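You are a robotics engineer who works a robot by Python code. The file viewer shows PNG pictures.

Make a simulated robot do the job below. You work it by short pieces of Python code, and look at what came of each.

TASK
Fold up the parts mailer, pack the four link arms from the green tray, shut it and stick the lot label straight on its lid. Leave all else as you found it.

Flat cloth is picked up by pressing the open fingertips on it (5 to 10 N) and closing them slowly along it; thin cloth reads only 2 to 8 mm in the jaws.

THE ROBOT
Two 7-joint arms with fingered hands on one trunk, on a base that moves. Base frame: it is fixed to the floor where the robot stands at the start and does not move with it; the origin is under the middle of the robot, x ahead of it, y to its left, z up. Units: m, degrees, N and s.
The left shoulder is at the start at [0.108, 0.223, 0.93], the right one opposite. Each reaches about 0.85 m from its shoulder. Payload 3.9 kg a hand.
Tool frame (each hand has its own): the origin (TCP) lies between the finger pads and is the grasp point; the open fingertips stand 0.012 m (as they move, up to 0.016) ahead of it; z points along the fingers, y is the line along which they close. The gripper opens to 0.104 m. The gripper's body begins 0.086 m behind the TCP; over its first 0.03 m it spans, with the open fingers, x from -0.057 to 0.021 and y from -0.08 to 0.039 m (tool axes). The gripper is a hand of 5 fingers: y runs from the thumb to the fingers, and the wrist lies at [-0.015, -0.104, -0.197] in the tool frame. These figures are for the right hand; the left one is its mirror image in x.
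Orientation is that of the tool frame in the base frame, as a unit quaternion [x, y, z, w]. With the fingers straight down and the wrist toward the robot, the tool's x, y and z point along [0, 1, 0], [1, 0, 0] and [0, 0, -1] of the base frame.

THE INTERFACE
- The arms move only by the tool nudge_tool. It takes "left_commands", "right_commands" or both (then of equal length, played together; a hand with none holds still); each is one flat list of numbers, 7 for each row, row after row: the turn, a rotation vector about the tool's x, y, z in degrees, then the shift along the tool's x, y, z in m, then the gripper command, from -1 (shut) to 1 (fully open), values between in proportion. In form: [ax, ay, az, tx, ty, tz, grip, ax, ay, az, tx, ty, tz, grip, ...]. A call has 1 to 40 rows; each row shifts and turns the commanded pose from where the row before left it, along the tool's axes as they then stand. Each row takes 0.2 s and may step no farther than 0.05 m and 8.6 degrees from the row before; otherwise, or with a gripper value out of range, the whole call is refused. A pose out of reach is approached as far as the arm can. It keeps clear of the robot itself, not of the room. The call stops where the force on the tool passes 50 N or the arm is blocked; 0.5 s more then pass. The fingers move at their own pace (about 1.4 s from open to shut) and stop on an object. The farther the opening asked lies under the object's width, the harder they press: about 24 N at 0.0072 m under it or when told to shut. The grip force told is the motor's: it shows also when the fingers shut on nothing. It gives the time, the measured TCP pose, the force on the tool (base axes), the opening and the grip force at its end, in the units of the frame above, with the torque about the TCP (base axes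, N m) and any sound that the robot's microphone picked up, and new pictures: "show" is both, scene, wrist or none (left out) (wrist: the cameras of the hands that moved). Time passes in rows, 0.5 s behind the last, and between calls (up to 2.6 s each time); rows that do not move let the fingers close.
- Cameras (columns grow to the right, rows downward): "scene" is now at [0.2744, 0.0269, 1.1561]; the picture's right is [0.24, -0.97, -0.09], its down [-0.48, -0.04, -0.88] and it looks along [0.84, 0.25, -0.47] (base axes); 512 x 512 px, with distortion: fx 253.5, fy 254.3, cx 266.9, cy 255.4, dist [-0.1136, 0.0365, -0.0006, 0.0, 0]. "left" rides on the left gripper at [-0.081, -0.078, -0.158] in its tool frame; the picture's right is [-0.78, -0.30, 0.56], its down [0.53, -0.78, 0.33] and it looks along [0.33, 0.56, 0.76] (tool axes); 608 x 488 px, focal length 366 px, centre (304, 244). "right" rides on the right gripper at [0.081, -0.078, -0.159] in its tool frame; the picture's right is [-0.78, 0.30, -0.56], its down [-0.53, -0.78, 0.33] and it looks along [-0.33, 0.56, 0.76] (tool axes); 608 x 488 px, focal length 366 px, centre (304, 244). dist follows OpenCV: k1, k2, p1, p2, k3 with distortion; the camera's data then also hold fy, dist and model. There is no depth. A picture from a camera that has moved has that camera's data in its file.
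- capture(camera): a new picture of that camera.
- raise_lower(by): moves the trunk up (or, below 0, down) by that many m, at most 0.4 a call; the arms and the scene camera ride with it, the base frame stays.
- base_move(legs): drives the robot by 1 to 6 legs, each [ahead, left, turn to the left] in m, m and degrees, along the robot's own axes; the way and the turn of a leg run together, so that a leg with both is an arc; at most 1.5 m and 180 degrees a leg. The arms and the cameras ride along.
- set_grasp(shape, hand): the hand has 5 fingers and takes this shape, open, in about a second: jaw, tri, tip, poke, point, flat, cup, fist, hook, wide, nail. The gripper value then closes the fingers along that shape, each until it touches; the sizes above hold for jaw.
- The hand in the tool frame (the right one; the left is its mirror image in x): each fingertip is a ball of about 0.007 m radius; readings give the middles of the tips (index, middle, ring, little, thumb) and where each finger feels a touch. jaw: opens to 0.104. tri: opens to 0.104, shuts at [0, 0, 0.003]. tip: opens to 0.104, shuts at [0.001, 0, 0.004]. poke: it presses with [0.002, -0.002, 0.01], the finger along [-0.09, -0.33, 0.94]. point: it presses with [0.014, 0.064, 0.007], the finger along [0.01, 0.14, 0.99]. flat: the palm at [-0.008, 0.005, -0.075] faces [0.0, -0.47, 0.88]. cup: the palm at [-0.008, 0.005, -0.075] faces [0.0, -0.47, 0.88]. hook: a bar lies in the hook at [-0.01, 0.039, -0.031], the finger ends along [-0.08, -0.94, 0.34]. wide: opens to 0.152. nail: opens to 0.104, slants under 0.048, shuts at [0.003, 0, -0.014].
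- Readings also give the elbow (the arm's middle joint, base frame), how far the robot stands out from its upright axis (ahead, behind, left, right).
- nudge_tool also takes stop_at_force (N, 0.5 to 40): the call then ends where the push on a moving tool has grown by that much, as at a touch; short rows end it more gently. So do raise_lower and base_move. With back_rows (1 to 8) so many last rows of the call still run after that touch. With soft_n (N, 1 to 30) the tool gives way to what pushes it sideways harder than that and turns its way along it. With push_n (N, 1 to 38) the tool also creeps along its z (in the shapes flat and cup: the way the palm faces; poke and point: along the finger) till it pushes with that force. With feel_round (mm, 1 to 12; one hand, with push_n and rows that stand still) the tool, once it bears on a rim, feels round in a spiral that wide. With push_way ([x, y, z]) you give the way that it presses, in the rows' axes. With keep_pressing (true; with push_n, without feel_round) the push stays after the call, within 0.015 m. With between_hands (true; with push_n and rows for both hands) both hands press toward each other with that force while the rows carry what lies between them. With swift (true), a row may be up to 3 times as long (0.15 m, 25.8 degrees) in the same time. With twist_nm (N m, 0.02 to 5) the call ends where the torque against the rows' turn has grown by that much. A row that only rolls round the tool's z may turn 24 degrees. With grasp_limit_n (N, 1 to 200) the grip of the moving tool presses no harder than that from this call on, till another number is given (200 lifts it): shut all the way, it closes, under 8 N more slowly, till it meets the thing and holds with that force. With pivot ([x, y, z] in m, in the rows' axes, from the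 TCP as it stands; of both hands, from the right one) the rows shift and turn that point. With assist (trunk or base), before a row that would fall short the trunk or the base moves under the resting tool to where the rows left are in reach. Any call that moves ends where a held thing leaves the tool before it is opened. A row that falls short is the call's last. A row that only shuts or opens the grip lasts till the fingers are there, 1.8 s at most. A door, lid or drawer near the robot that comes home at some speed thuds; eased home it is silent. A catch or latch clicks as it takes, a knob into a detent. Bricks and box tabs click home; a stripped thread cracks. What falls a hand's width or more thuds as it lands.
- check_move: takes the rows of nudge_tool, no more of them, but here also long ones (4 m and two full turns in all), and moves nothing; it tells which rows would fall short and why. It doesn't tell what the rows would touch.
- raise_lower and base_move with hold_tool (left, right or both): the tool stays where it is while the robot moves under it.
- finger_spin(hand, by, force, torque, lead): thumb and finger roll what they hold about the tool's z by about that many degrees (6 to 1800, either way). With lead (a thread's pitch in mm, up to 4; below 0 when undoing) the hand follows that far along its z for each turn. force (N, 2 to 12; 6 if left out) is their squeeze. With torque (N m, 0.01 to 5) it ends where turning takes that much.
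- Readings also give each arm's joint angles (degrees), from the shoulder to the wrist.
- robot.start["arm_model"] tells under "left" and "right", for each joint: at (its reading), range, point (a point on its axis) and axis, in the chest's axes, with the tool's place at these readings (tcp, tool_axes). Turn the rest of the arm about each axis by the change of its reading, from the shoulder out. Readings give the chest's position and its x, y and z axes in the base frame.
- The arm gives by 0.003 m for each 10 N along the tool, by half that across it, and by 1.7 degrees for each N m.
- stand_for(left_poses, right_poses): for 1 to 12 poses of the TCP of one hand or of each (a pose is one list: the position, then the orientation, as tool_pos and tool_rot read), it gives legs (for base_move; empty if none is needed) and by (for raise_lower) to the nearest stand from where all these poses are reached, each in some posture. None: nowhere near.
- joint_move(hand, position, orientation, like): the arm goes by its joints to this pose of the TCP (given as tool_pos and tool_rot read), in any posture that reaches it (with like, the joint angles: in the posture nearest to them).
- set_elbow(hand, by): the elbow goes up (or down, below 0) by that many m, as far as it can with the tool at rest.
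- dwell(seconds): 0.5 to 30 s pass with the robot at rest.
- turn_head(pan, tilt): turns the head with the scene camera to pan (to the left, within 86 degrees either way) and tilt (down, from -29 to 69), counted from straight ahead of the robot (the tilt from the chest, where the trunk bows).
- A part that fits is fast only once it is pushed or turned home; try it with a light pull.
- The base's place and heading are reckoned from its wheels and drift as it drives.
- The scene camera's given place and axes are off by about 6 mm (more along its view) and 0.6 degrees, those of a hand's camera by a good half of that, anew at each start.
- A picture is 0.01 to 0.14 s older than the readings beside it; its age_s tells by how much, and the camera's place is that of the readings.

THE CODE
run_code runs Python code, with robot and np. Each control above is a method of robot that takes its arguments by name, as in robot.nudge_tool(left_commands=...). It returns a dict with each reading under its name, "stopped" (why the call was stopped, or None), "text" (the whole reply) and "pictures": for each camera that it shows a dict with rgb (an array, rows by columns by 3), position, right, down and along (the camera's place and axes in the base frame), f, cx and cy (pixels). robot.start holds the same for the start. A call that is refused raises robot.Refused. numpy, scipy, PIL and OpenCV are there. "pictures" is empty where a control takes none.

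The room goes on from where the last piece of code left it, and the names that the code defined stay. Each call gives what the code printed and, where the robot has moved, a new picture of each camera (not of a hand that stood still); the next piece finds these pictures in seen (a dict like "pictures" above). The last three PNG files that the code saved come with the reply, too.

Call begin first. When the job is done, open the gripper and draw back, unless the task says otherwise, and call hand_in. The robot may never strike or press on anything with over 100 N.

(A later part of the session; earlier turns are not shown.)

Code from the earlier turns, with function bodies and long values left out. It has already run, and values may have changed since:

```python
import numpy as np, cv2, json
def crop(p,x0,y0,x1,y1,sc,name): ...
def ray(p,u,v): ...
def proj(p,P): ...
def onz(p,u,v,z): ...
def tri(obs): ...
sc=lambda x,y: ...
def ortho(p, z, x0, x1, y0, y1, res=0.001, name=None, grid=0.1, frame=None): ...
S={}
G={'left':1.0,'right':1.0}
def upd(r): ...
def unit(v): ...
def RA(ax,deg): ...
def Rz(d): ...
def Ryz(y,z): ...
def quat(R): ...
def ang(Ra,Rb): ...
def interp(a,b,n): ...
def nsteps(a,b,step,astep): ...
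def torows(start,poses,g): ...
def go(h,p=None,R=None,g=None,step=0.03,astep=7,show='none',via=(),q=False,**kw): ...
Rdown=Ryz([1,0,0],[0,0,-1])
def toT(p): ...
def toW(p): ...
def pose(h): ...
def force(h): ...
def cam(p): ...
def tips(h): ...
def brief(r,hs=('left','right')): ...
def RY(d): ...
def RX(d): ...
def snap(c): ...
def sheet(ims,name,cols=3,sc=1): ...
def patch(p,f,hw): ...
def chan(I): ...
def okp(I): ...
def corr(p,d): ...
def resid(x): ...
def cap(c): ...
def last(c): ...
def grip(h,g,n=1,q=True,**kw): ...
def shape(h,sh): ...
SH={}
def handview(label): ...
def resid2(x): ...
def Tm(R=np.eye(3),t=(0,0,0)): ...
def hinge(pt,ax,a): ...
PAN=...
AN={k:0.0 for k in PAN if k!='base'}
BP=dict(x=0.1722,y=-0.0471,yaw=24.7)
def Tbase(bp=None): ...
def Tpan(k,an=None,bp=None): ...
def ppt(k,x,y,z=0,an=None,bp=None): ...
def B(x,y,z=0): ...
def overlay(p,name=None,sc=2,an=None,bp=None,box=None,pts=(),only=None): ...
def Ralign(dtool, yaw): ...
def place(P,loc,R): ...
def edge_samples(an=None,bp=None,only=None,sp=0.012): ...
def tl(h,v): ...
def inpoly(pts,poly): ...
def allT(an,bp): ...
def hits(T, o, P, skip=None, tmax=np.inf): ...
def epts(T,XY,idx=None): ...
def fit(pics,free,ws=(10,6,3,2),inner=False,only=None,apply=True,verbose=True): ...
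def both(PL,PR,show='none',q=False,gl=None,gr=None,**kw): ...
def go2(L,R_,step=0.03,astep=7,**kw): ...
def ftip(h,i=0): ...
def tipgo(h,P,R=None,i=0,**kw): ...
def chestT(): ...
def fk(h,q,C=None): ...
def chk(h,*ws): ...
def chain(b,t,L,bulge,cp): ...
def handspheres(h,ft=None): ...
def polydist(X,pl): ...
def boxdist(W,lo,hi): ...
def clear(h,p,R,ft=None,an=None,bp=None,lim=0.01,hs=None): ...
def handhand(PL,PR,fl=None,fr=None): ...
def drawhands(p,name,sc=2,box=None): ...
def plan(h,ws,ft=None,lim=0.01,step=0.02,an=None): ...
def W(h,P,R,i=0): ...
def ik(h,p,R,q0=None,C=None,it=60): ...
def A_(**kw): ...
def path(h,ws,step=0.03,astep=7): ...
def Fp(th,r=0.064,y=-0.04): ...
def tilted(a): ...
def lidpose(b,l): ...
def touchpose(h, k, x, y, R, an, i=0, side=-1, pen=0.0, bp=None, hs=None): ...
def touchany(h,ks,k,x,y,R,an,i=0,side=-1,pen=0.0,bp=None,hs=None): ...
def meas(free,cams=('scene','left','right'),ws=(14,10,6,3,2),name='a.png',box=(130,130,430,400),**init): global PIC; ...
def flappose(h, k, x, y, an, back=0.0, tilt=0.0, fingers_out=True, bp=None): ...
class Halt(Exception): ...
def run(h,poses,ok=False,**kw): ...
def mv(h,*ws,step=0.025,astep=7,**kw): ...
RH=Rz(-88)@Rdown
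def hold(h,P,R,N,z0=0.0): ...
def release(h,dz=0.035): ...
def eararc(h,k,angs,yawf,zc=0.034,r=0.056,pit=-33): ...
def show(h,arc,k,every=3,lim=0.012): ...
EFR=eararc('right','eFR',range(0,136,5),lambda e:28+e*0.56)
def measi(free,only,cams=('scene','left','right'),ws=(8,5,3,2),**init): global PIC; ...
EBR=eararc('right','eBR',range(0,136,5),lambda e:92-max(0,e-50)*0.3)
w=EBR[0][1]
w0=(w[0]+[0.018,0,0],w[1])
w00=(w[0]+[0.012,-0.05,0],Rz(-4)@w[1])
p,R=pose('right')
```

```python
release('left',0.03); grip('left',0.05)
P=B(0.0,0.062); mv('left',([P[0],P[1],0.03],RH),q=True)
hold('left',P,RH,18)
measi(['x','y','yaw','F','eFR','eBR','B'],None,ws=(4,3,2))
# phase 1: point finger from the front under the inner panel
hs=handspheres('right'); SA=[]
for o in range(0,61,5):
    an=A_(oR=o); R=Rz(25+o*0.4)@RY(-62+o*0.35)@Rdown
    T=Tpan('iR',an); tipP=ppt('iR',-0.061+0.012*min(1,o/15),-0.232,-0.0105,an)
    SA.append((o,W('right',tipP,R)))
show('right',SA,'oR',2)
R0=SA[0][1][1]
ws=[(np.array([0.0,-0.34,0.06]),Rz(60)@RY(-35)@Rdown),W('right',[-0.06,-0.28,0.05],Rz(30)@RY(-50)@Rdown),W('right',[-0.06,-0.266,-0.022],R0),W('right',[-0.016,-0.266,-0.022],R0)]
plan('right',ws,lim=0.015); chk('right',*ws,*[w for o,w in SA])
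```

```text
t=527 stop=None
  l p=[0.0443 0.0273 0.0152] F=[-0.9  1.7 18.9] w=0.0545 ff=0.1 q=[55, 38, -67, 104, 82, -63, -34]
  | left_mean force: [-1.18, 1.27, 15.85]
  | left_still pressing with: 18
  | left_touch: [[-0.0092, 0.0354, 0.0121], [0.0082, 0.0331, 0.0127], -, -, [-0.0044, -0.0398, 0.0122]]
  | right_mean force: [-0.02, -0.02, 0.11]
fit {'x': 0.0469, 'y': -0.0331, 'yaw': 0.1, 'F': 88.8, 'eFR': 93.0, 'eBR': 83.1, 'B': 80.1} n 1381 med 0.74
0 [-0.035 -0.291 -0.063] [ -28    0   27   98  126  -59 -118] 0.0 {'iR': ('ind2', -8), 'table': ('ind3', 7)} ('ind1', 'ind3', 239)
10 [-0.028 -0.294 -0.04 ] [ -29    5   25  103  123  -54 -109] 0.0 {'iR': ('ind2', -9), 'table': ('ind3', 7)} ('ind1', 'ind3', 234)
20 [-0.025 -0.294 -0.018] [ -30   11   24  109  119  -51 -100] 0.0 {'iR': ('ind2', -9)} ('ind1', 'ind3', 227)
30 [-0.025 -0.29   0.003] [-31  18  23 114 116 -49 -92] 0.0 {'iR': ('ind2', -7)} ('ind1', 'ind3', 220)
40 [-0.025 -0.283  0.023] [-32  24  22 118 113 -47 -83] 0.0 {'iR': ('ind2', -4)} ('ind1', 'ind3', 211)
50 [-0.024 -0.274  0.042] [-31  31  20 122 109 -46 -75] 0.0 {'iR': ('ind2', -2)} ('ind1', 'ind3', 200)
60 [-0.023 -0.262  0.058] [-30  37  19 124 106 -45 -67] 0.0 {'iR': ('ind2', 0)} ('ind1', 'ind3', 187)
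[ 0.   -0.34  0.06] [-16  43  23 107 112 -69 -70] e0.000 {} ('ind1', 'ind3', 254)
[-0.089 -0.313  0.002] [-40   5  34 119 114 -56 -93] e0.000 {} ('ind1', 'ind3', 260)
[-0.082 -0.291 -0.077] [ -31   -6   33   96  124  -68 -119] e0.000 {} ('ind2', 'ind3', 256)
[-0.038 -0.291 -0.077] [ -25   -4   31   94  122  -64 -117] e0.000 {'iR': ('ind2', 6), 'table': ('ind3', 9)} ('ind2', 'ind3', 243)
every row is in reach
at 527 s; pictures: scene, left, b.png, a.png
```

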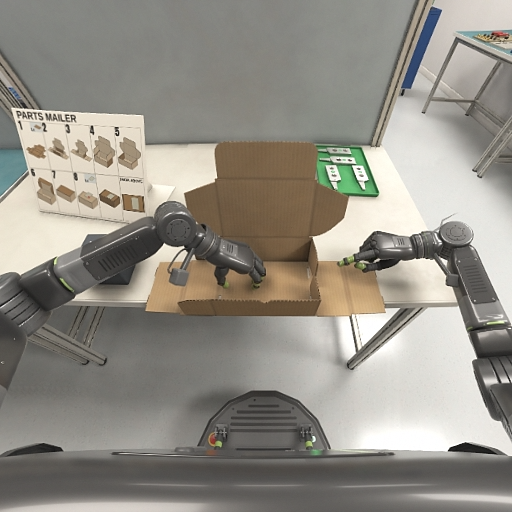

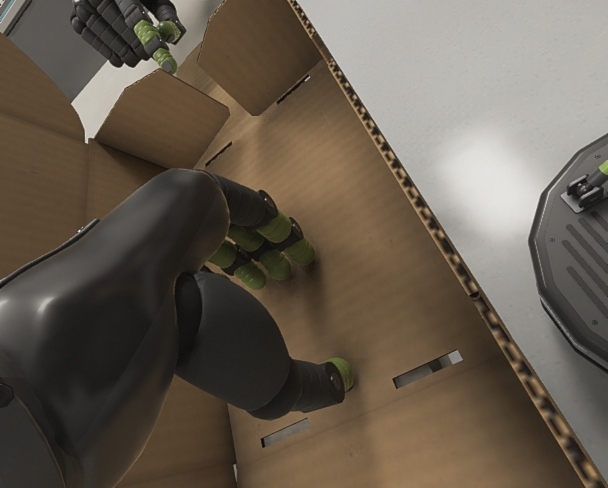

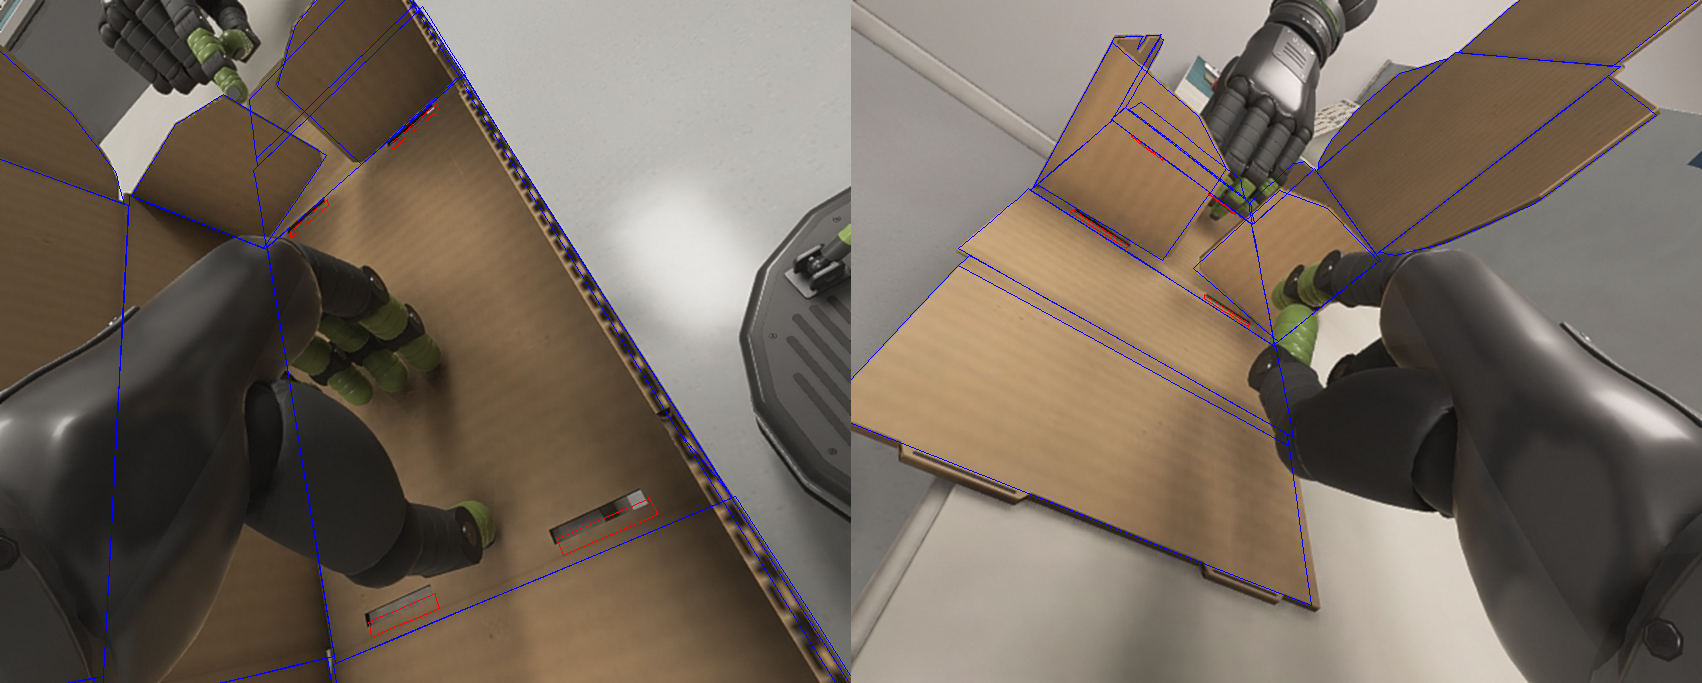

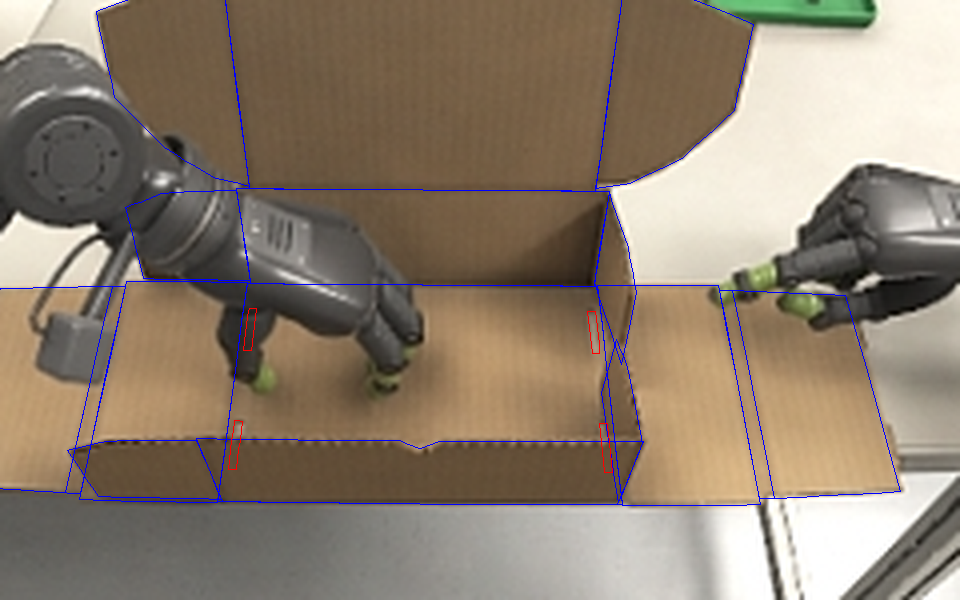

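```python
BP.update(x=0.0458,y=-0.0342); AN['F']=90
mv('right',*[w for e,w in EBR if 70<=e<=135],step=0.008,astep=4,stop_at_force=8,q=True)
mv('right',*[w for e,w in EBR[::-1] if 70<=e<135],step=0.008,astep=4,q=True)
p,R=pose('right'); mv('right',(p+[0,-0.05,0.01],R),q=True)
measi(['eBR','B'],['B','eBR','lid','dR','tuck'],eBR=90)
mv('right',*ws[:3],q=True,step=0.02); mv('right',ws[3],step=0.008,stop_at_force=5)
mv('right',*[w for o,w in SA],step=0.008,astep=4,stop_at_force=10)
meas(['x','y','yaw','oR','sR','iR'],oR=58,sR=3,iR=3)
```

```text
fit {'eBR': 93.0, 'B': 75.9} n 539 med 0.75
t=543 stop=None
  r p=[-0.0365 -0.2925 -0.0791] F=[-0.7  0.8 -1. ] w=0.0000 ff=0.0 q=[-28, 3, 24, 94, 131, -58, -123]
  | left_still pressing with: 18
  | left_touch: [[-0.0093, 0.0368, 0.0115], [0.0082, 0.034, 0.0117], -, -, [-0.004, -0.0392, 0.0117]]
   err mm [ 1.2295 -1.0435 -2.0321] deg 0.3
t=550 stop=None
  r p=[-0.0236 -0.2621  0.0591] F=[-1.3 -1.3 -0.7] w=0.0000 ff=0.0 q=[-34, 48, 15, 125, 117, -34, -73]
  | left_still pressing with: 18
  | left_touch: [[-0.0101, 0.0342, 0.0122], [0.0082, 0.0348, 0.0119], -, -, [-0.0041, -0.0394, 0.011]]
  | right_touch: [[0.0189, 0.0698, 0.0042], -, -, -, -]
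   err mm [-0.7819 -0.4043  1.4025] deg 0.2
fit {'x': 0.0456, 'y': -0.0348, 'yaw': 0.3, 'oR': 59.2, 'sR': -15.8, 'iR': 25.4} n 481 med 0.62
at 550 s; pictures: scene, right, b.png, a.png
```

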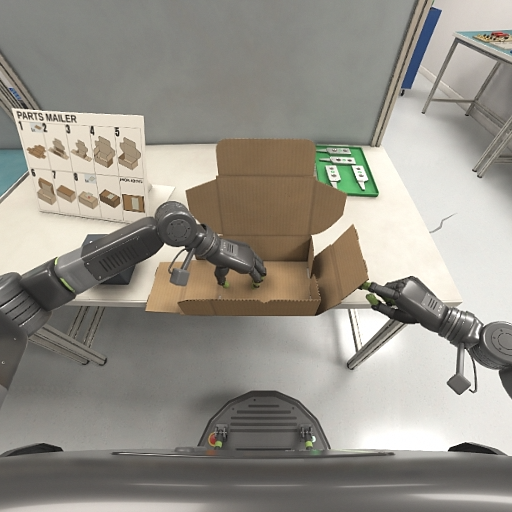

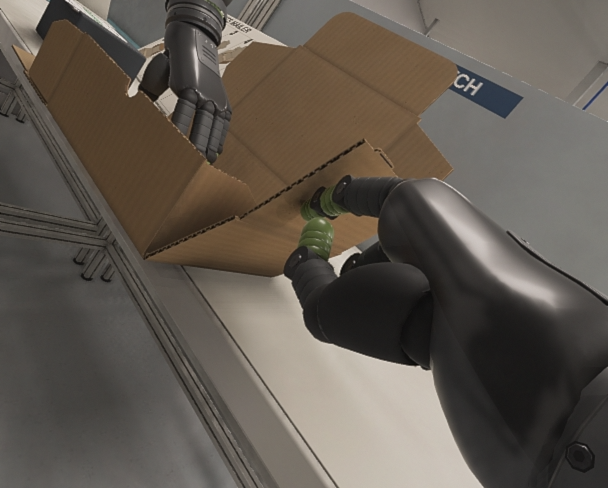

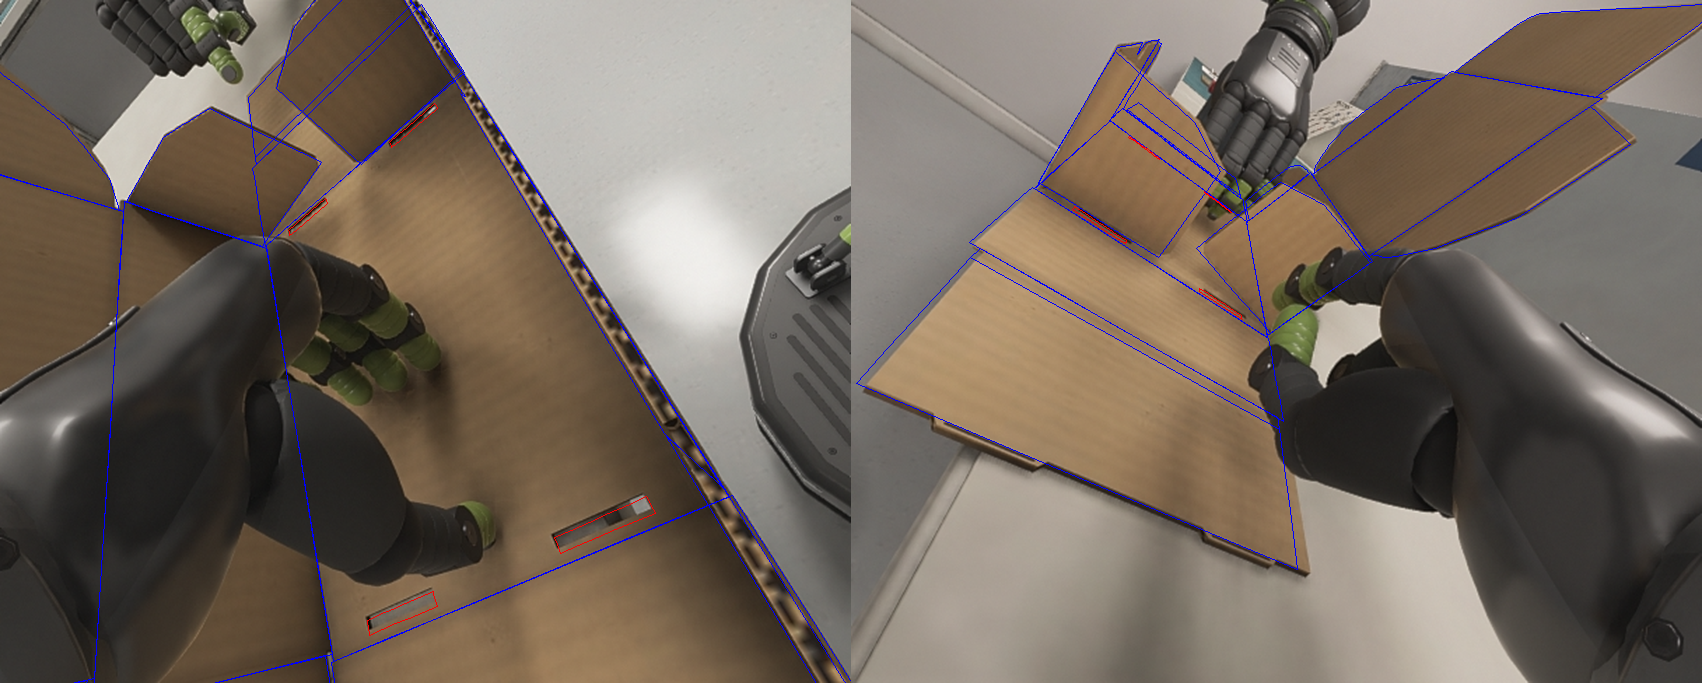

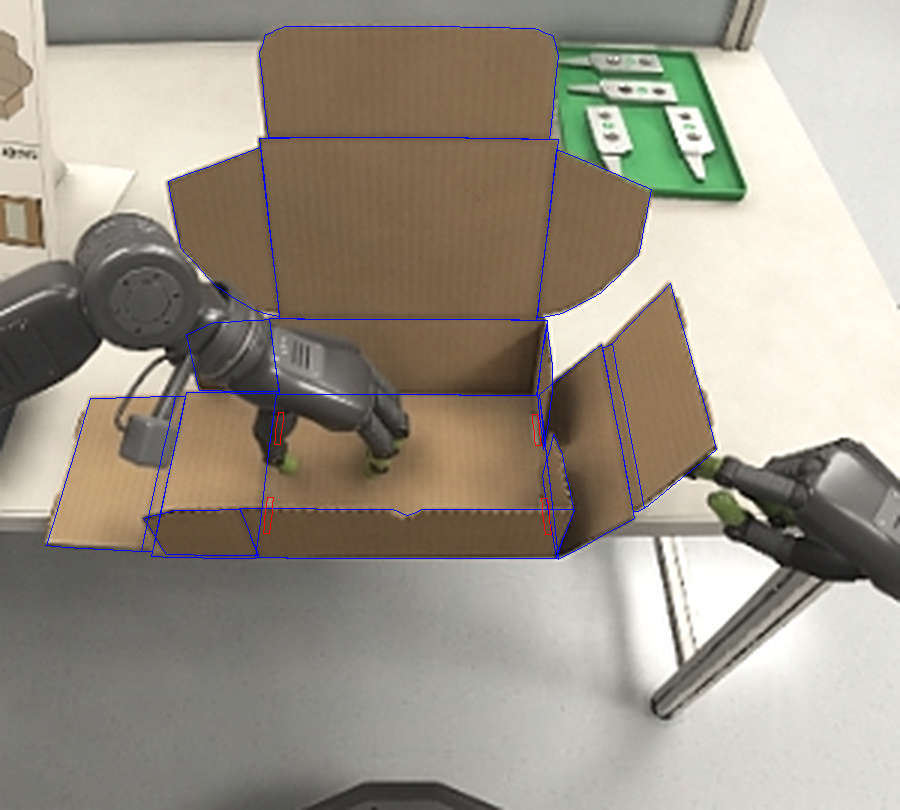

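```python
hs=handspheres('right'); SB=[]; q=None
stages=[(o,9+ (o-60)/6) for o in range(65,91,5)]+[(90,f) for f in range(20,111,6)]
for j,(o,f) in enumerate(stages):
    t=min(1,(j+1)/7); u=np.clip((f-14)/80,0,1); an=A_(oR=o,sR=f/2,iR=f/2)
    R=Rz(49+35*t)@RY(-41+6*t+27*u)@Rdown
    w=touchany('right',['iR'],'iR',-0.049+0.04*t,-0.232-0.026*t,R,an,hs=hs); SB.append(((o,f),w))
    q,e,a,pts=ik('right',*w,q)
    P=[ppt('iR',x,y,0,an) for x in(-.074,.074) for y in(-.206,-.286)]
    dl=min(polydist(np.array([(np.linalg.inv(Tpan(k,an))@np.append(p_,1))[:3] for p_ in P]),PAN[k][3]).min() for k in('dR','lid'))
    if j%2==0: print(o,round(f),w[0].round(3),q.round().astype(int),round(e,3),clear('right',*w,an=an,lim=0.012,hs=hs),handhand(pose('left'),w),round(dl,3),{k:v for k,v in clear('left',*pose('left'),an=an,lim=0.02).items() if k in('iR',)})
```

```text
65 10 [-0.013 -0.253  0.071] [-28  52  11 123 118 -36 -71] 0.0 {'iR': ('ind3', 0)} ('ind1', 'ind3', 180) 0.031 {}
75 12 [ 0.006 -0.236  0.087] [-12  57   1 118 120 -44 -69] 0.0 {'iR': ('ind3', 0)} ('ind1', 'ind3', 165) 0.024 {}
85 13 [ 0.026 -0.213  0.1  ] [  7  56 -13 112 120 -54 -67] 0.0 {'iR': ('ind3', 0)} ('ind1', 'ind3', 147) 0.022 {}
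90 20 [ 0.047 -0.195  0.111] [ 25  52 -23 104 117 -66 -65] 0.0 {'iR': ('ind3', 0)} ('palm', 'ind3', 130) 0.023 {}
90 32 [ 0.046 -0.185  0.111] [ 28  52 -26 106 113 -65 -59] 0.0 {'iR': ('ind3', 0)} ('palm', 'ind3', 118) 0.024 {}
90 44 [ 0.046 -0.177  0.11 ] [ 32  51 -30 108 108 -65 -54] 0.0 {'iR': ('ind3', 0)} ('palm', 'ind3', 106) 0.024 {}
90 56 [ 0.046 -0.169  0.106] [ 35  51 -33 109 103 -66 -49] 0.0 {'iR': ('ind3', 0)} ('palm', 'ind3', 95) 0.024 {}
90 68 [ 0.046 -0.163  0.101] [ 38  50 -36 110  99 -68 -45] 0.0 {'iR': ('ind3', 0)} ('palm', 'ind3', 85) 0.024 {}
90 80 [ 0.046 -0.159  0.095] [ 40  48 -39 110  95 -69 -41] 0.0 {'iR': ('ind3', 0)} ('ind1', 'ind3', 75) 0.024 {}
90 92 [ 0.045 -0.156  0.088] [ 43  47 -41 110  91 -71 -38] 0.0 {'sR': ('th2', 12), 'iR': ('ind3', 0)} ('ind1', 'ind3', 67) 0.023 {}
90 104 [ 0.045 -0.155  0.077] [ 42  47 -42 110  90 -71 -39] 0.0 {'oR': ('th2', 9), 'sR': ('th2', 1), 'iR': ('ind3', 0)} ('ind1', 'ind3', 61) 0.023 {}
at 550 s; pictures: none, as the robot has not moved
```

```python
mv('right',*[w for (o,f),w in SB if f<=44],step=0.008,astep=4,stop_at_force=10)
grip('right',1,3,q=False)
AN.update(oR=90,sR=22,iR=22)
measi(['oR','iR','B','F'],None)
```

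```text
t=556 stop=None
  r p=[ 0.0482 -0.1767  0.1107] F=[-0.5 -2.6  0.4] w=0.0000 ff=0.2 q=[31, 50, -28, 108, 107, -67, -54]
  | left_still pressing with: 18
  | left_touch: [[-0.0095, 0.037, 0.0118], [0.0085, 0.0332, 0.0114], -, -, [-0.0037, -0.0394, 0.0107]]
  | right_touch: [[0.0181, 0.0685, 0.0055], -, -, -, -]
   err mm [2.0503 0.0556 1.0942] deg 0.1
t=556 stop=None
  r p=[ 0.0482 -0.1765  0.1106] F=[ 1.  -1.2  1.8] w=0.0963 ff=0.0 q=[31, 50, -28, 108, 107, -67, -54]
  | left_mean force: [-1.32, 0.9, 18.61]
  | left_still pressing with: 18
  | left_touch: [[-0.0098, 0.035, 0.0117], [0.0074, 0.0333, 0.0119], -, -, [-0.0038, -0.0391, 0.0129]]
  | right_mean force: [0.95, -1.49, 0.86]
  | right_touch: [[0.0204, 0.0677, 0.0051], -, -, -, -]
fit {'oR': 90.8, 'iR': 18.3, 'B': 76.4, 'F': 90.5} n 1284 med 1.0
at 556 s; pictures: scene, right, b.png, a.png
```

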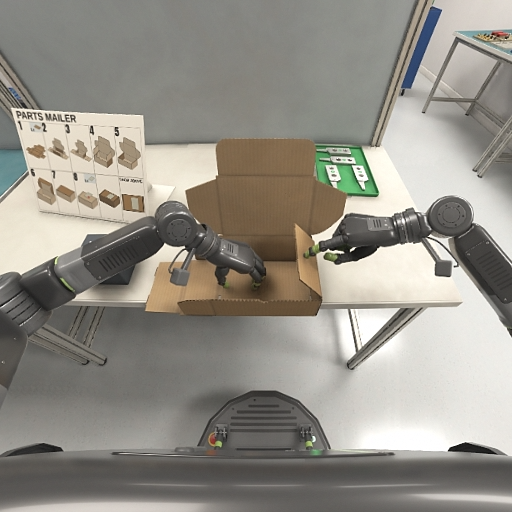

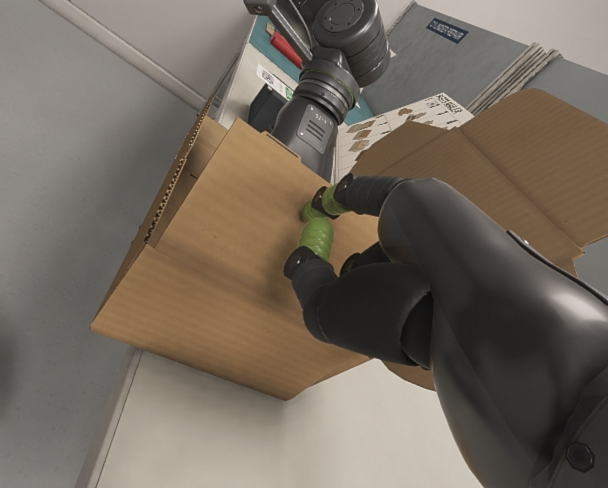

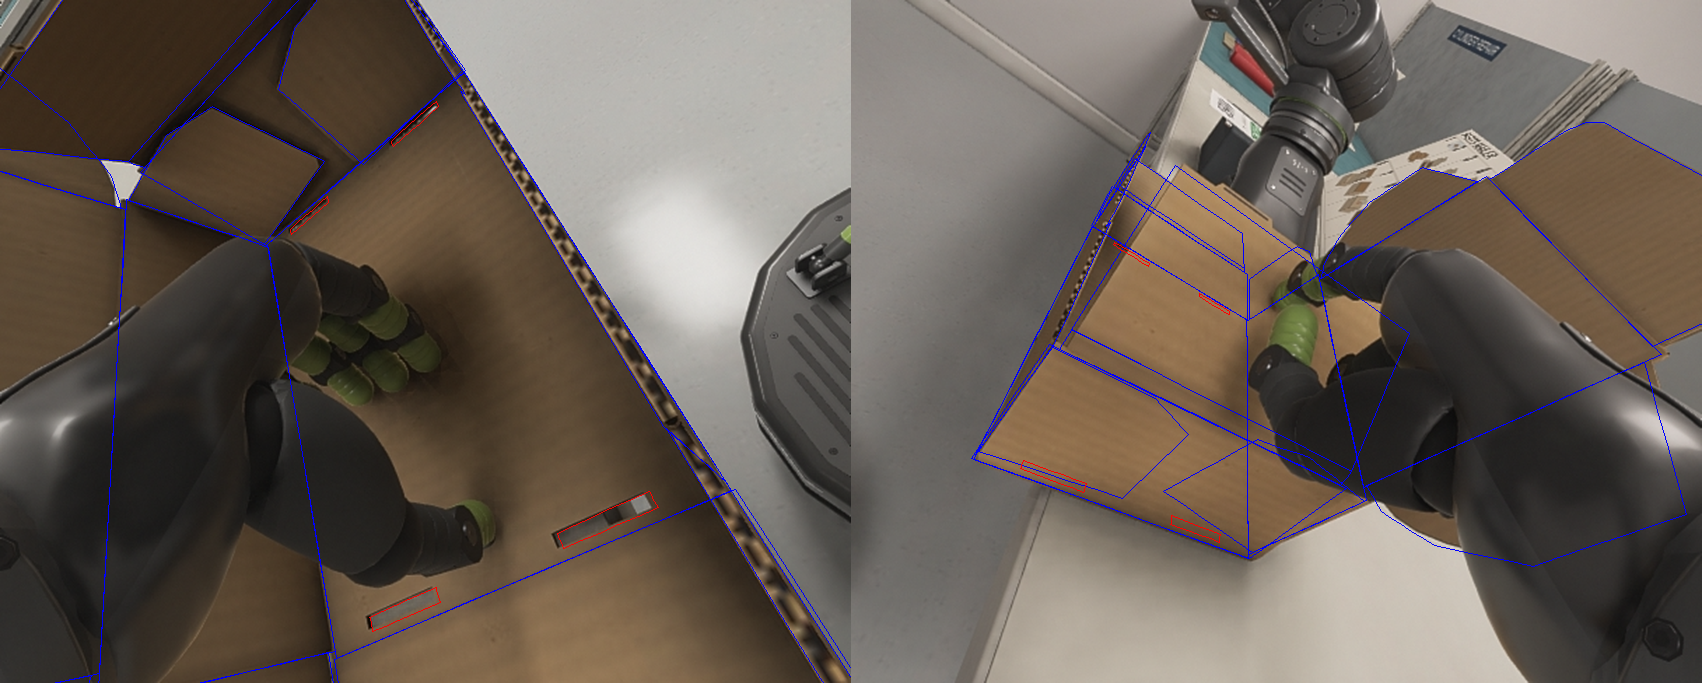

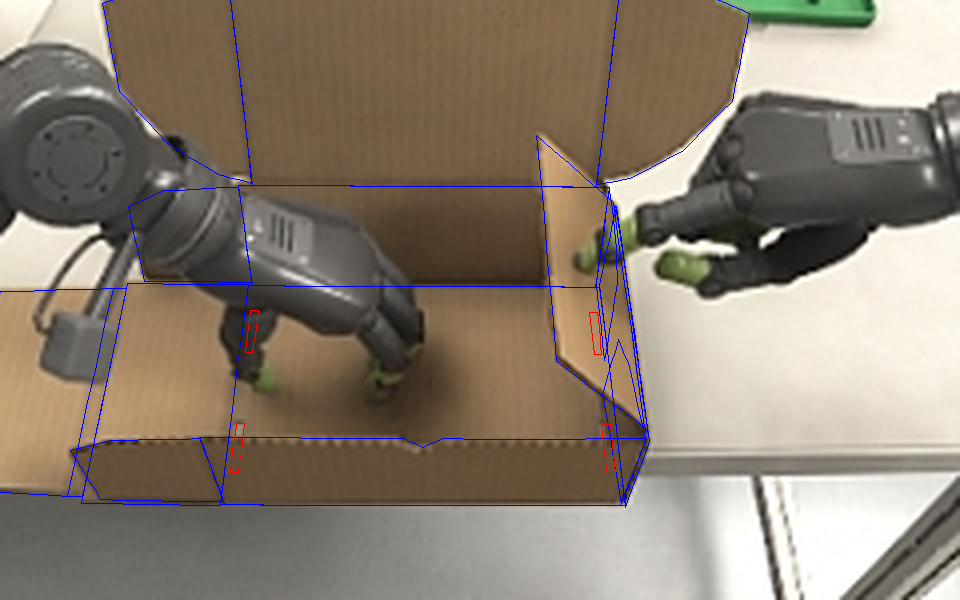

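```python
mv('right',*[w for (o,f),w in SB if 44<f<=98],step=0.006,astep=4,stop_at_force=10)
grip('right',1,3,q=False)
AN.update(oR=90,sR=46,iR=46,B=80)
measi(['oR','sR','iR','B','F','eBR'],None)
```

```text
t=559 stop=None
  r p=[ 0.0451 -0.1548  0.0831] F=[ 1.1 -1.5  3.3] w=0.0963 ff=0.0 q=[41, 46, -40, 110, 90, -73, -38]
  | left_still pressing with: 18
  | left_touch: [[-0.0101, 0.0361, 0.0116], [0.007, 0.0342, 0.0124], -, -, [-0.0036, -0.039, 0.0113]]
  | right_touch: [[0.0142, 0.0616, 0.0035], -, -, -, -]
   err mm [-0.3228  0.5594  0.0466] deg 0.4
t=560 stop=None
  r p=[ 0.0454 -0.1553  0.0825] F=[-0.5 -1.2  2. ] w=0.0963 ff=0.0 q=[41, 46, -40, 110, 90, -73, -38]
  | left_mean force: [-0.88, 0.9, 18.41]
  | left_still pressing with: 18
  | left_touch: [[-0.01, 0.0375, 0.0105], [0.0084, 0.0335, 0.0111], -, -, [-0.0039, -0.0387, 0.0111]]
  | right_mean force: [0.43, -1.4, 3.74]
  | right_touch: [[0.0146, 0.0612, 0.0054], -, -, -, -]
fit {'oR': 90.3, 'sR': 44.9, 'iR': 48.6, 'B': 76.8, 'F': 90.7, 'eBR': 95.4} n 1195 med 1.0
at 560 s; pictures: scene, right, b.png, a.png
```

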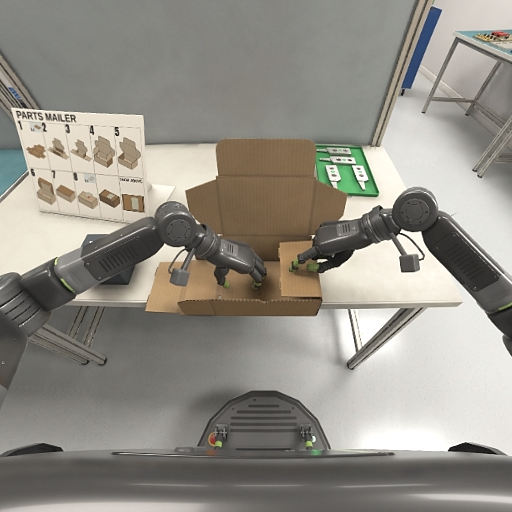

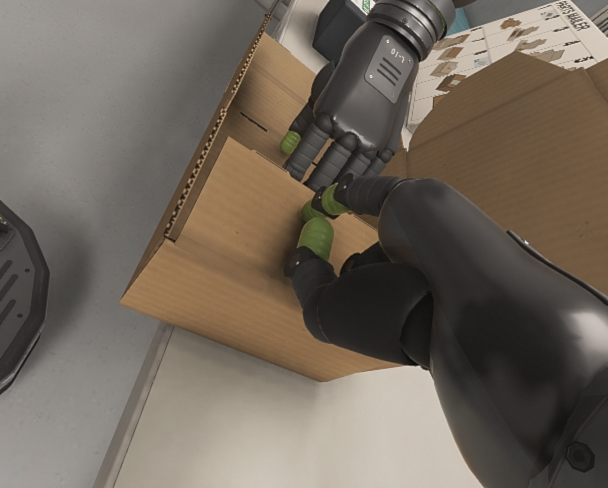

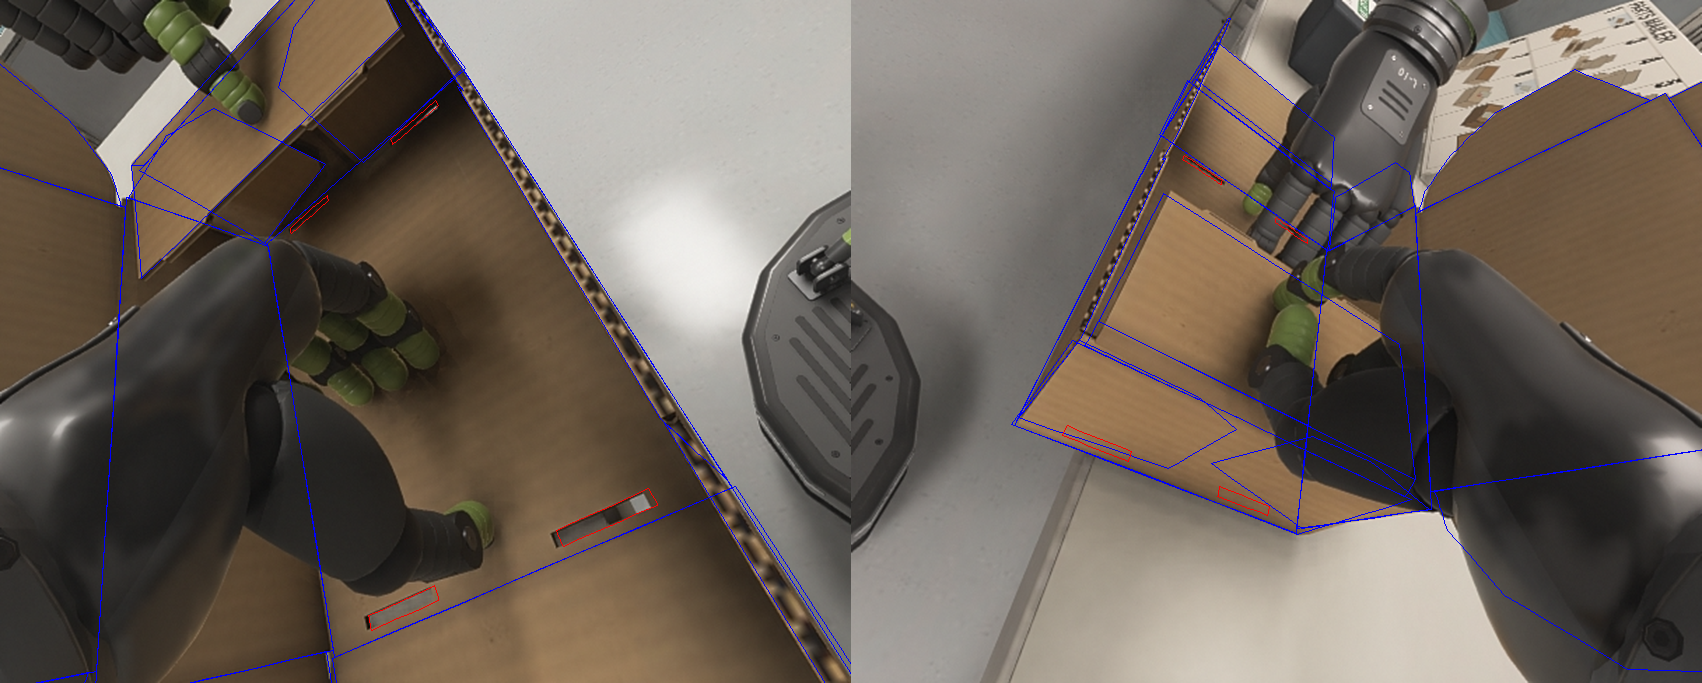

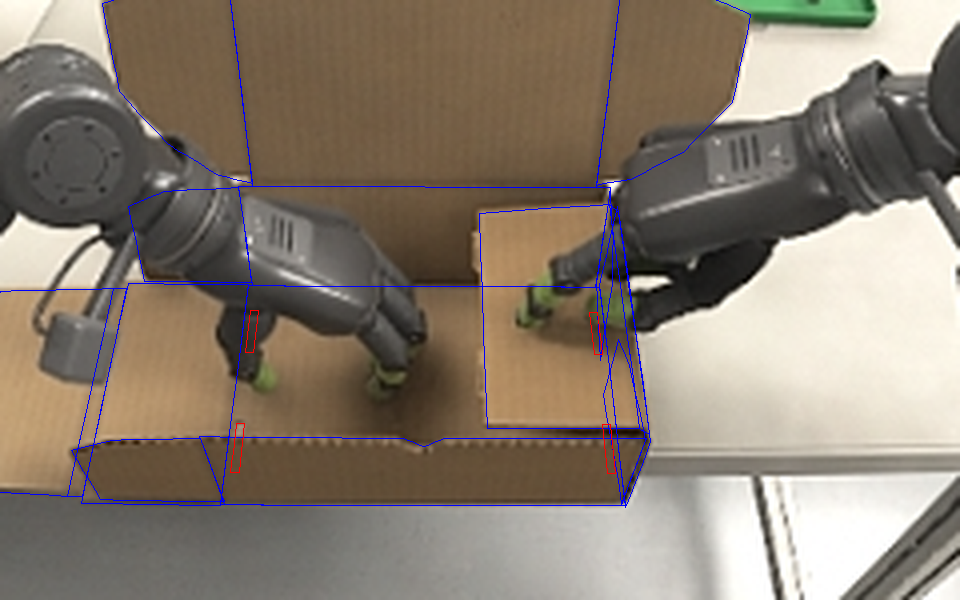

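```python
mv('right',*[w for (o,f),w in SB[::-1] if f<98 and o>=90],step=0.008,astep=4,q=True)
p,R=pose('right'); mv('right',(p+[0,-0.05,-0.005],R),(p+[-0.005,-0.10,0.01],R),step=0.008,q=True)
AN.update(oR=58,sR=22,iR=22)
measi(['oR','sR','iR'],['oR','iR'],ws=(14,8,5,3,2)); fit(list(PIC.values()),['B','F','eBR','eFR'],ws=(5,3,2),inner=True)
```

```text
fit {'oR': 64.1, 'sR': 52.7, 'iR': 3.6} n 206 med 0.96
fit {'B': 76.3, 'F': 90.1, 'eBR': 93.5, 'eFR': 96.3} n 1392 med 0.75
at 567 s; pictures: scene, right, b.png, a.png
```

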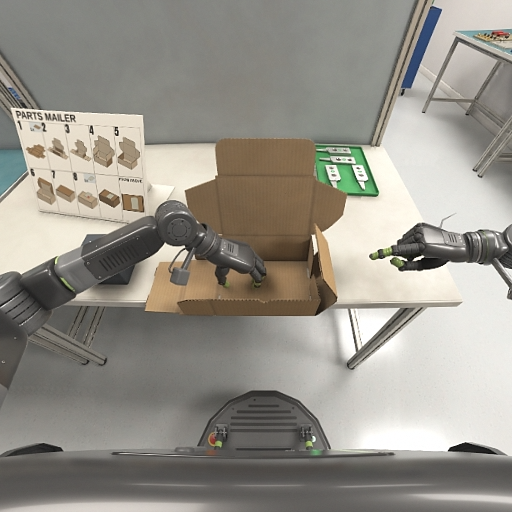

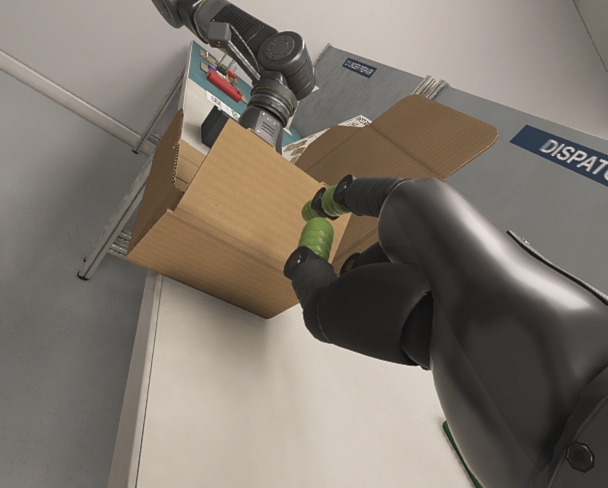

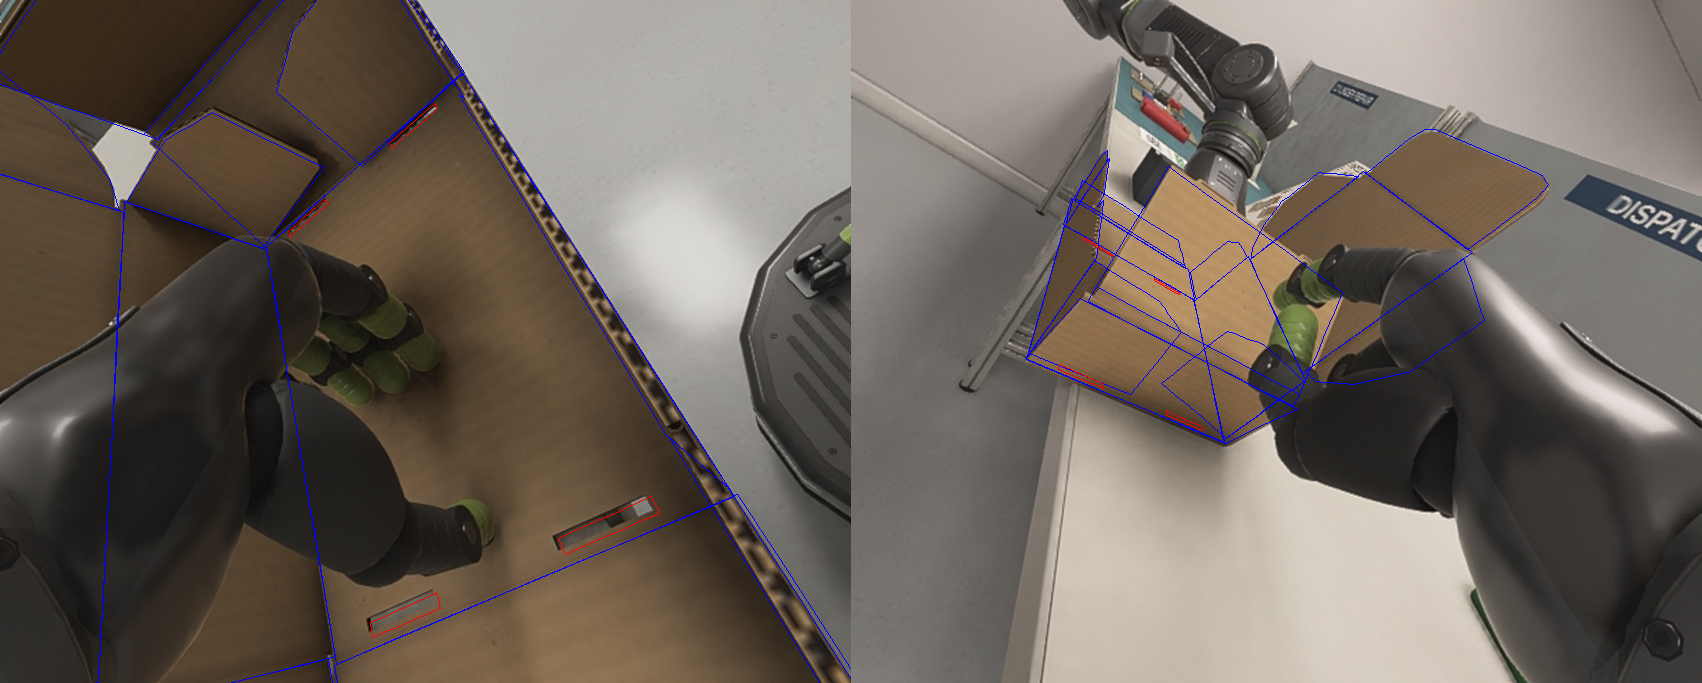

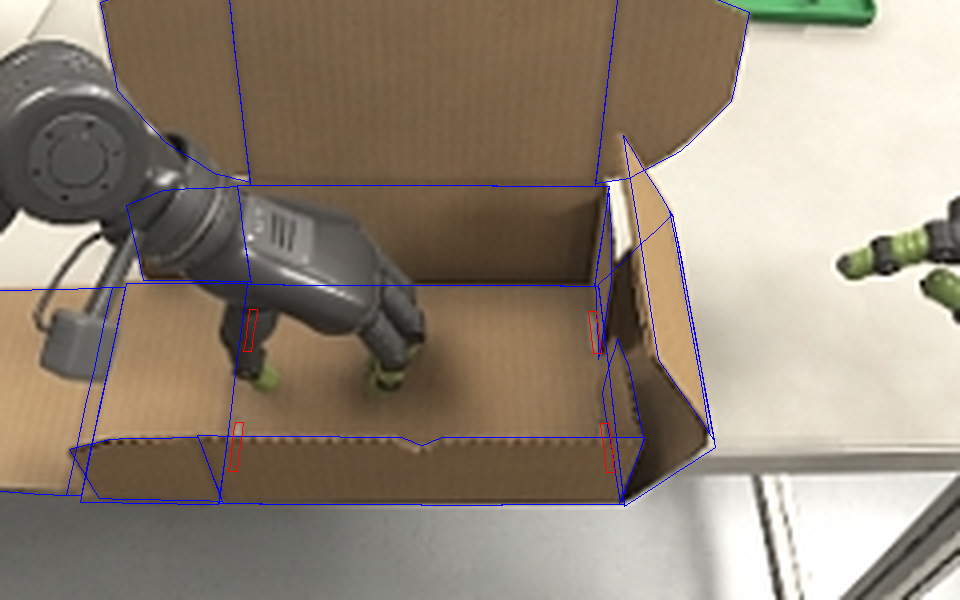

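```python
AN.update(sR=30,iR=26)
p,R=pose('right'); mv('right',(B(-0.01,-0.29,0.12),Rz(88)@RY(-28)@Rdown),q=True)
shape('right','jaw'); grip('right',1,2); print(S['right_fingertips'],S['right_gripper_width'])
JT={1:np.array([[6,58,3],[-11,58,4],[-28,59,0],[-43,57,-20],[-1,-59,2]])/1000,0:SH['jaw',0],-1:np.array([[6,7,4],[-11,7,4],[-27,8,0],[-42,10,-12],[0,-8,3]])/1000}
def jawtips(h,g):
    f=JT[0]+(JT[1]-JT[0])*g if g>0 else JT[0]+(JT[0]-JT[-1])*g
    f=f.copy()
    if h=='left': f[:,0]*=-1
    return f
def rollpath(h,o0,f0,xb=-0.008,r=0.056):
    n='R' if h=='right' else 'L'; s_=-1 if h=='right' else 1; out=[]
    st=[(o,f0+(62-f0)*(o-o0)/(90-o0)) for o in np.linspace(o0,90,7)]+[(90,f) for f in range(66,181,4)]+[(90,180)]
    for o,f in st:
        an=A_(**{'o'+n:o,'s'+n:f/2,'i'+n:f/2}); A=o+f
        pit=np.interp(A,[115,150,195],[-28,-18,0]); R=Rz(BP['yaw'])@Rz(-90*s_)@RY(pit)@Rdown
        tip=ppt('i'+n,xb,s_*(0.206+r),-0.010,an); tb=(np.linalg.inv(Tbase())@np.append(tip,1))[:3]
        yth=np.interp(f,[90,108,120],[0.145,0.134,0.1265]); wd=yth-abs(tb[1])-0.0145
        g=min(np.interp(A,[150,180],[0.9,2*(wd/0.104)-1]),1) if f<90 else 2*(wd/0.104)-1
        ft=jawtips(h,g); loc=np.array([0,ft[1][1],ft[1][2]])
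        out.append(((o,f),(place(tip,loc,R),R),float(np.clip(g,-1,1)),an))
    return out
RP=rollpath('right',64,56); q=None
for j,((o,f),w,g,an) in enumerate(RP):
    q,e,a,pts=ik('right',*w,q)
    if j%3==0 or j==len(RP)-1: print(round(o),round(f),w[0].round(3),round(g,2),q.round().astype(int),round(e,3),clear('right',*w,ft=jawtips('right',g),an=an,lim=0.006),handhand(pose('left'),w,None,jawtips('right',g)))
w=RP[0][1]; w0=(w[0]+[0,-0.02,0.008],w[1]); plan('right',[w0],lim=0.015)
```

```text
[[0.0066, 0.0587, 0.0035], [-0.0108, 0.0587, 0.0035], [-0.0274, 0.0597, -0.0004], [-0.0431, 0.0576, -0.0183], [0.0011, -0.0585, 0.0017]] 0.104
64 56 [ 0.039 -0.218  0.117] 0.9 [ 30  53 -24 102 116 -76 -64] 0.0 {'iR': ('mid3', 1)} ('palm', 'mid3', 150)
77 59 [ 0.039 -0.186  0.12 ] 0.9 [ 35  50 -29 106 109 -74 -56] 0.0 {'iR': ('mid3', 1)} ('palm', 'mid3', 118)
90 62 [ 0.038 -0.155  0.115] 0.86 [ 40  46 -35 108 101 -74 -48] 0.0 {'iR': ('mid3', 1)} ('palm', 'mid3', 85)
90 74 [ 0.038 -0.143  0.11 ] 0.65 [ 43  45 -38 109  96 -75 -43] 0.0 {'iR': ('mid3', 1)} ('palm', 'mid3', 75)
90 86 [ 0.038 -0.136  0.102] 0.52 [ 46  43 -42 110  92 -77 -39] 0.0 {'iR': ('mid3', 1)} ('palm', 'mid2', 64)
90 98 [ 0.038 -0.131  0.094] 0.41 [ 48  41 -45 110  87 -80 -36] 0.0 {'iR': ('mid3', 1)} ('palm', 'mid2', 56)
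90 110 [ 0.038 -0.127  0.083] 0.26 [ 49  39 -47 110  84 -81 -34] 0.0 {'iR': ('mid3', 1)} ('mid1', 'mid2', 49)
90 122 [ 0.038 -0.126  0.071] 0.09 [ 48  39 -48 109  83 -79 -35] 0.0 {'oR': ('th3', 2), 'iR': ('ind3', 1)} ('ind1', 'mid2', 45)
90 134 [ 0.038 -0.128  0.06 ] -0.01 [ 47  40 -48 109  83 -78 -37] 0.0 {'oR': ('th3', 2), 'iR': ('ind3', 1)} ('ind1', 'mid2', 45)
90 146 [ 0.038 -0.132  0.05 ] -0.15 [ 45  40 -48 108  83 -77 -38] 0.0 {'oR': ('th3', 2), 'iR': ('ind3', 1)} ('ind1', 'mid2', 48)
90 158 [ 0.038 -0.136  0.042] -0.33 [ 44  41 -48 108  82 -77 -39] 0.0 {'oR': ('th3', 2), 'iR': ('mid3', 1)} ('ind1', 'mid1', 52)
90 170 [ 0.038 -0.142  0.035] -0.53 [ 44  41 -48 107  83 -76 -41] 0.0 {'oR': ('th3', 2), 'iR': ('mid3', 1)} ('ind1', 'mid1', 58)
90 180 [ 0.038 -0.146  0.032] -0.71 [ 43  42 -48 107  83 -76 -41] 0.0 {'eFR': ('ind3', 2), 'oR': ('th3', 2), 'iR': ('mid3', 1)} ('mid1', 'mid1', 65)
[ 0.039 -0.238  0.125] [ 30  54 -22 101 118 -78 -65] e0.000 {} ('palm', 'mid3', 170)
at 569 s; pictures: scene, right
```

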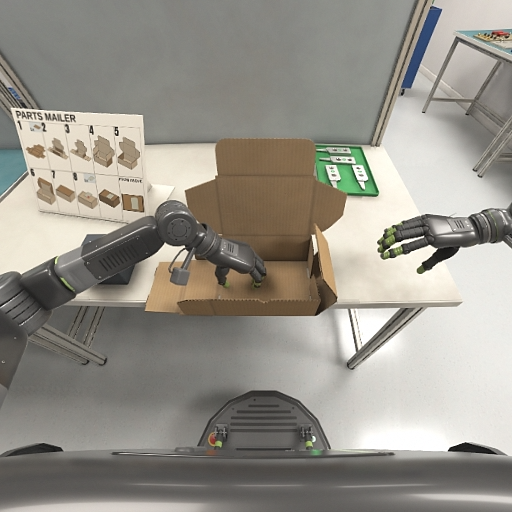

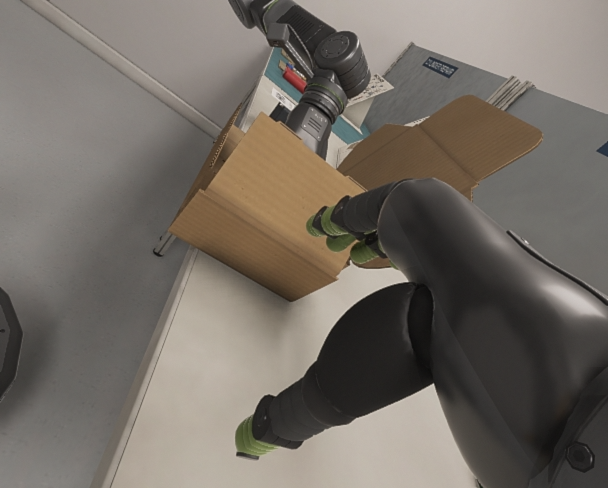

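```python
mv('right',w0,q=True,g=0.9)
seg=[x for x in RP if x[0][1]<=134]
pre=path('right',[seg[0][1]],0.006)[:-1]
r=run('right',pre+[x[1] for x in seg],g=[0.9]*len(pre)+[x[2] for x in seg],stop_at_force=15,ok=True)
grip('right',G['right'],3,q=False)
AN.update(oR=90,sR=66,iR=66,B=80)
measi(['oR','sR','iR','B','F'],None)
```

```text
t=578 stop=stopped in row 27 (right hand): the force on the tool changed by as much as was asked; the commanded pose now lies on the row's line, as far along as the tool got
  r p=[ 0.0362 -0.1225  0.0818] F=[ 0.4 -1.9  4.2] w=0.0496 ff=8.0 q=[48, 40, -47, 110, 85, -79, -35]
  | left_still pressing with: 18
  | left_touch: [[-0.0108, 0.0354, 0.0125], [0.0059, 0.0325, 0.0118], -, -, [-0.004, -0.0393, 0.0128]]
  | right_touch: [[0.0088, 0.0326, 0.0125], [-0.0104, 0.0304, 0.0109], -, -, [0.0001, -0.0283, 0.003]]
  | stopped in row 27 (right hand): the force on the tool changed by as much as was asked; the commanded pose now lies on the row's line, as far along as the tool got
   err mm [-1.9759  5.6339 21.9909] deg 1.3
t=580 stop=None
  r p=[ 0.0369 -0.1241  0.0814] F=[ 0.8 -2.2  4.1] w=0.0522 ff=0.0 q=[48, 39, -47, 110, 84, -80, -35]
  | left_mean force: [-0.09, -0.86, 18.56]
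  | left_still pressing with: 18
  | left_touch: [[-0.01, 0.0364, 0.0125], [0.0054, 0.0331, 0.0119], -, -, [-0.0043, -0.0391, 0.0121]]
  | right_mean force: [0.3, -0.69, 4.61]
  | right_touch: [-, [-0.0099, 0.0308, 0.0121], -, -, [0.0001, -0.028, 0.0031]]
fit {'oR': 91.2, 'sR': 13.8, 'iR': 111.1, 'B': 77.7, 'F': 90.4} n 1033 med 1.0
at 580 s; pictures: scene, right, b.png, a.png
```

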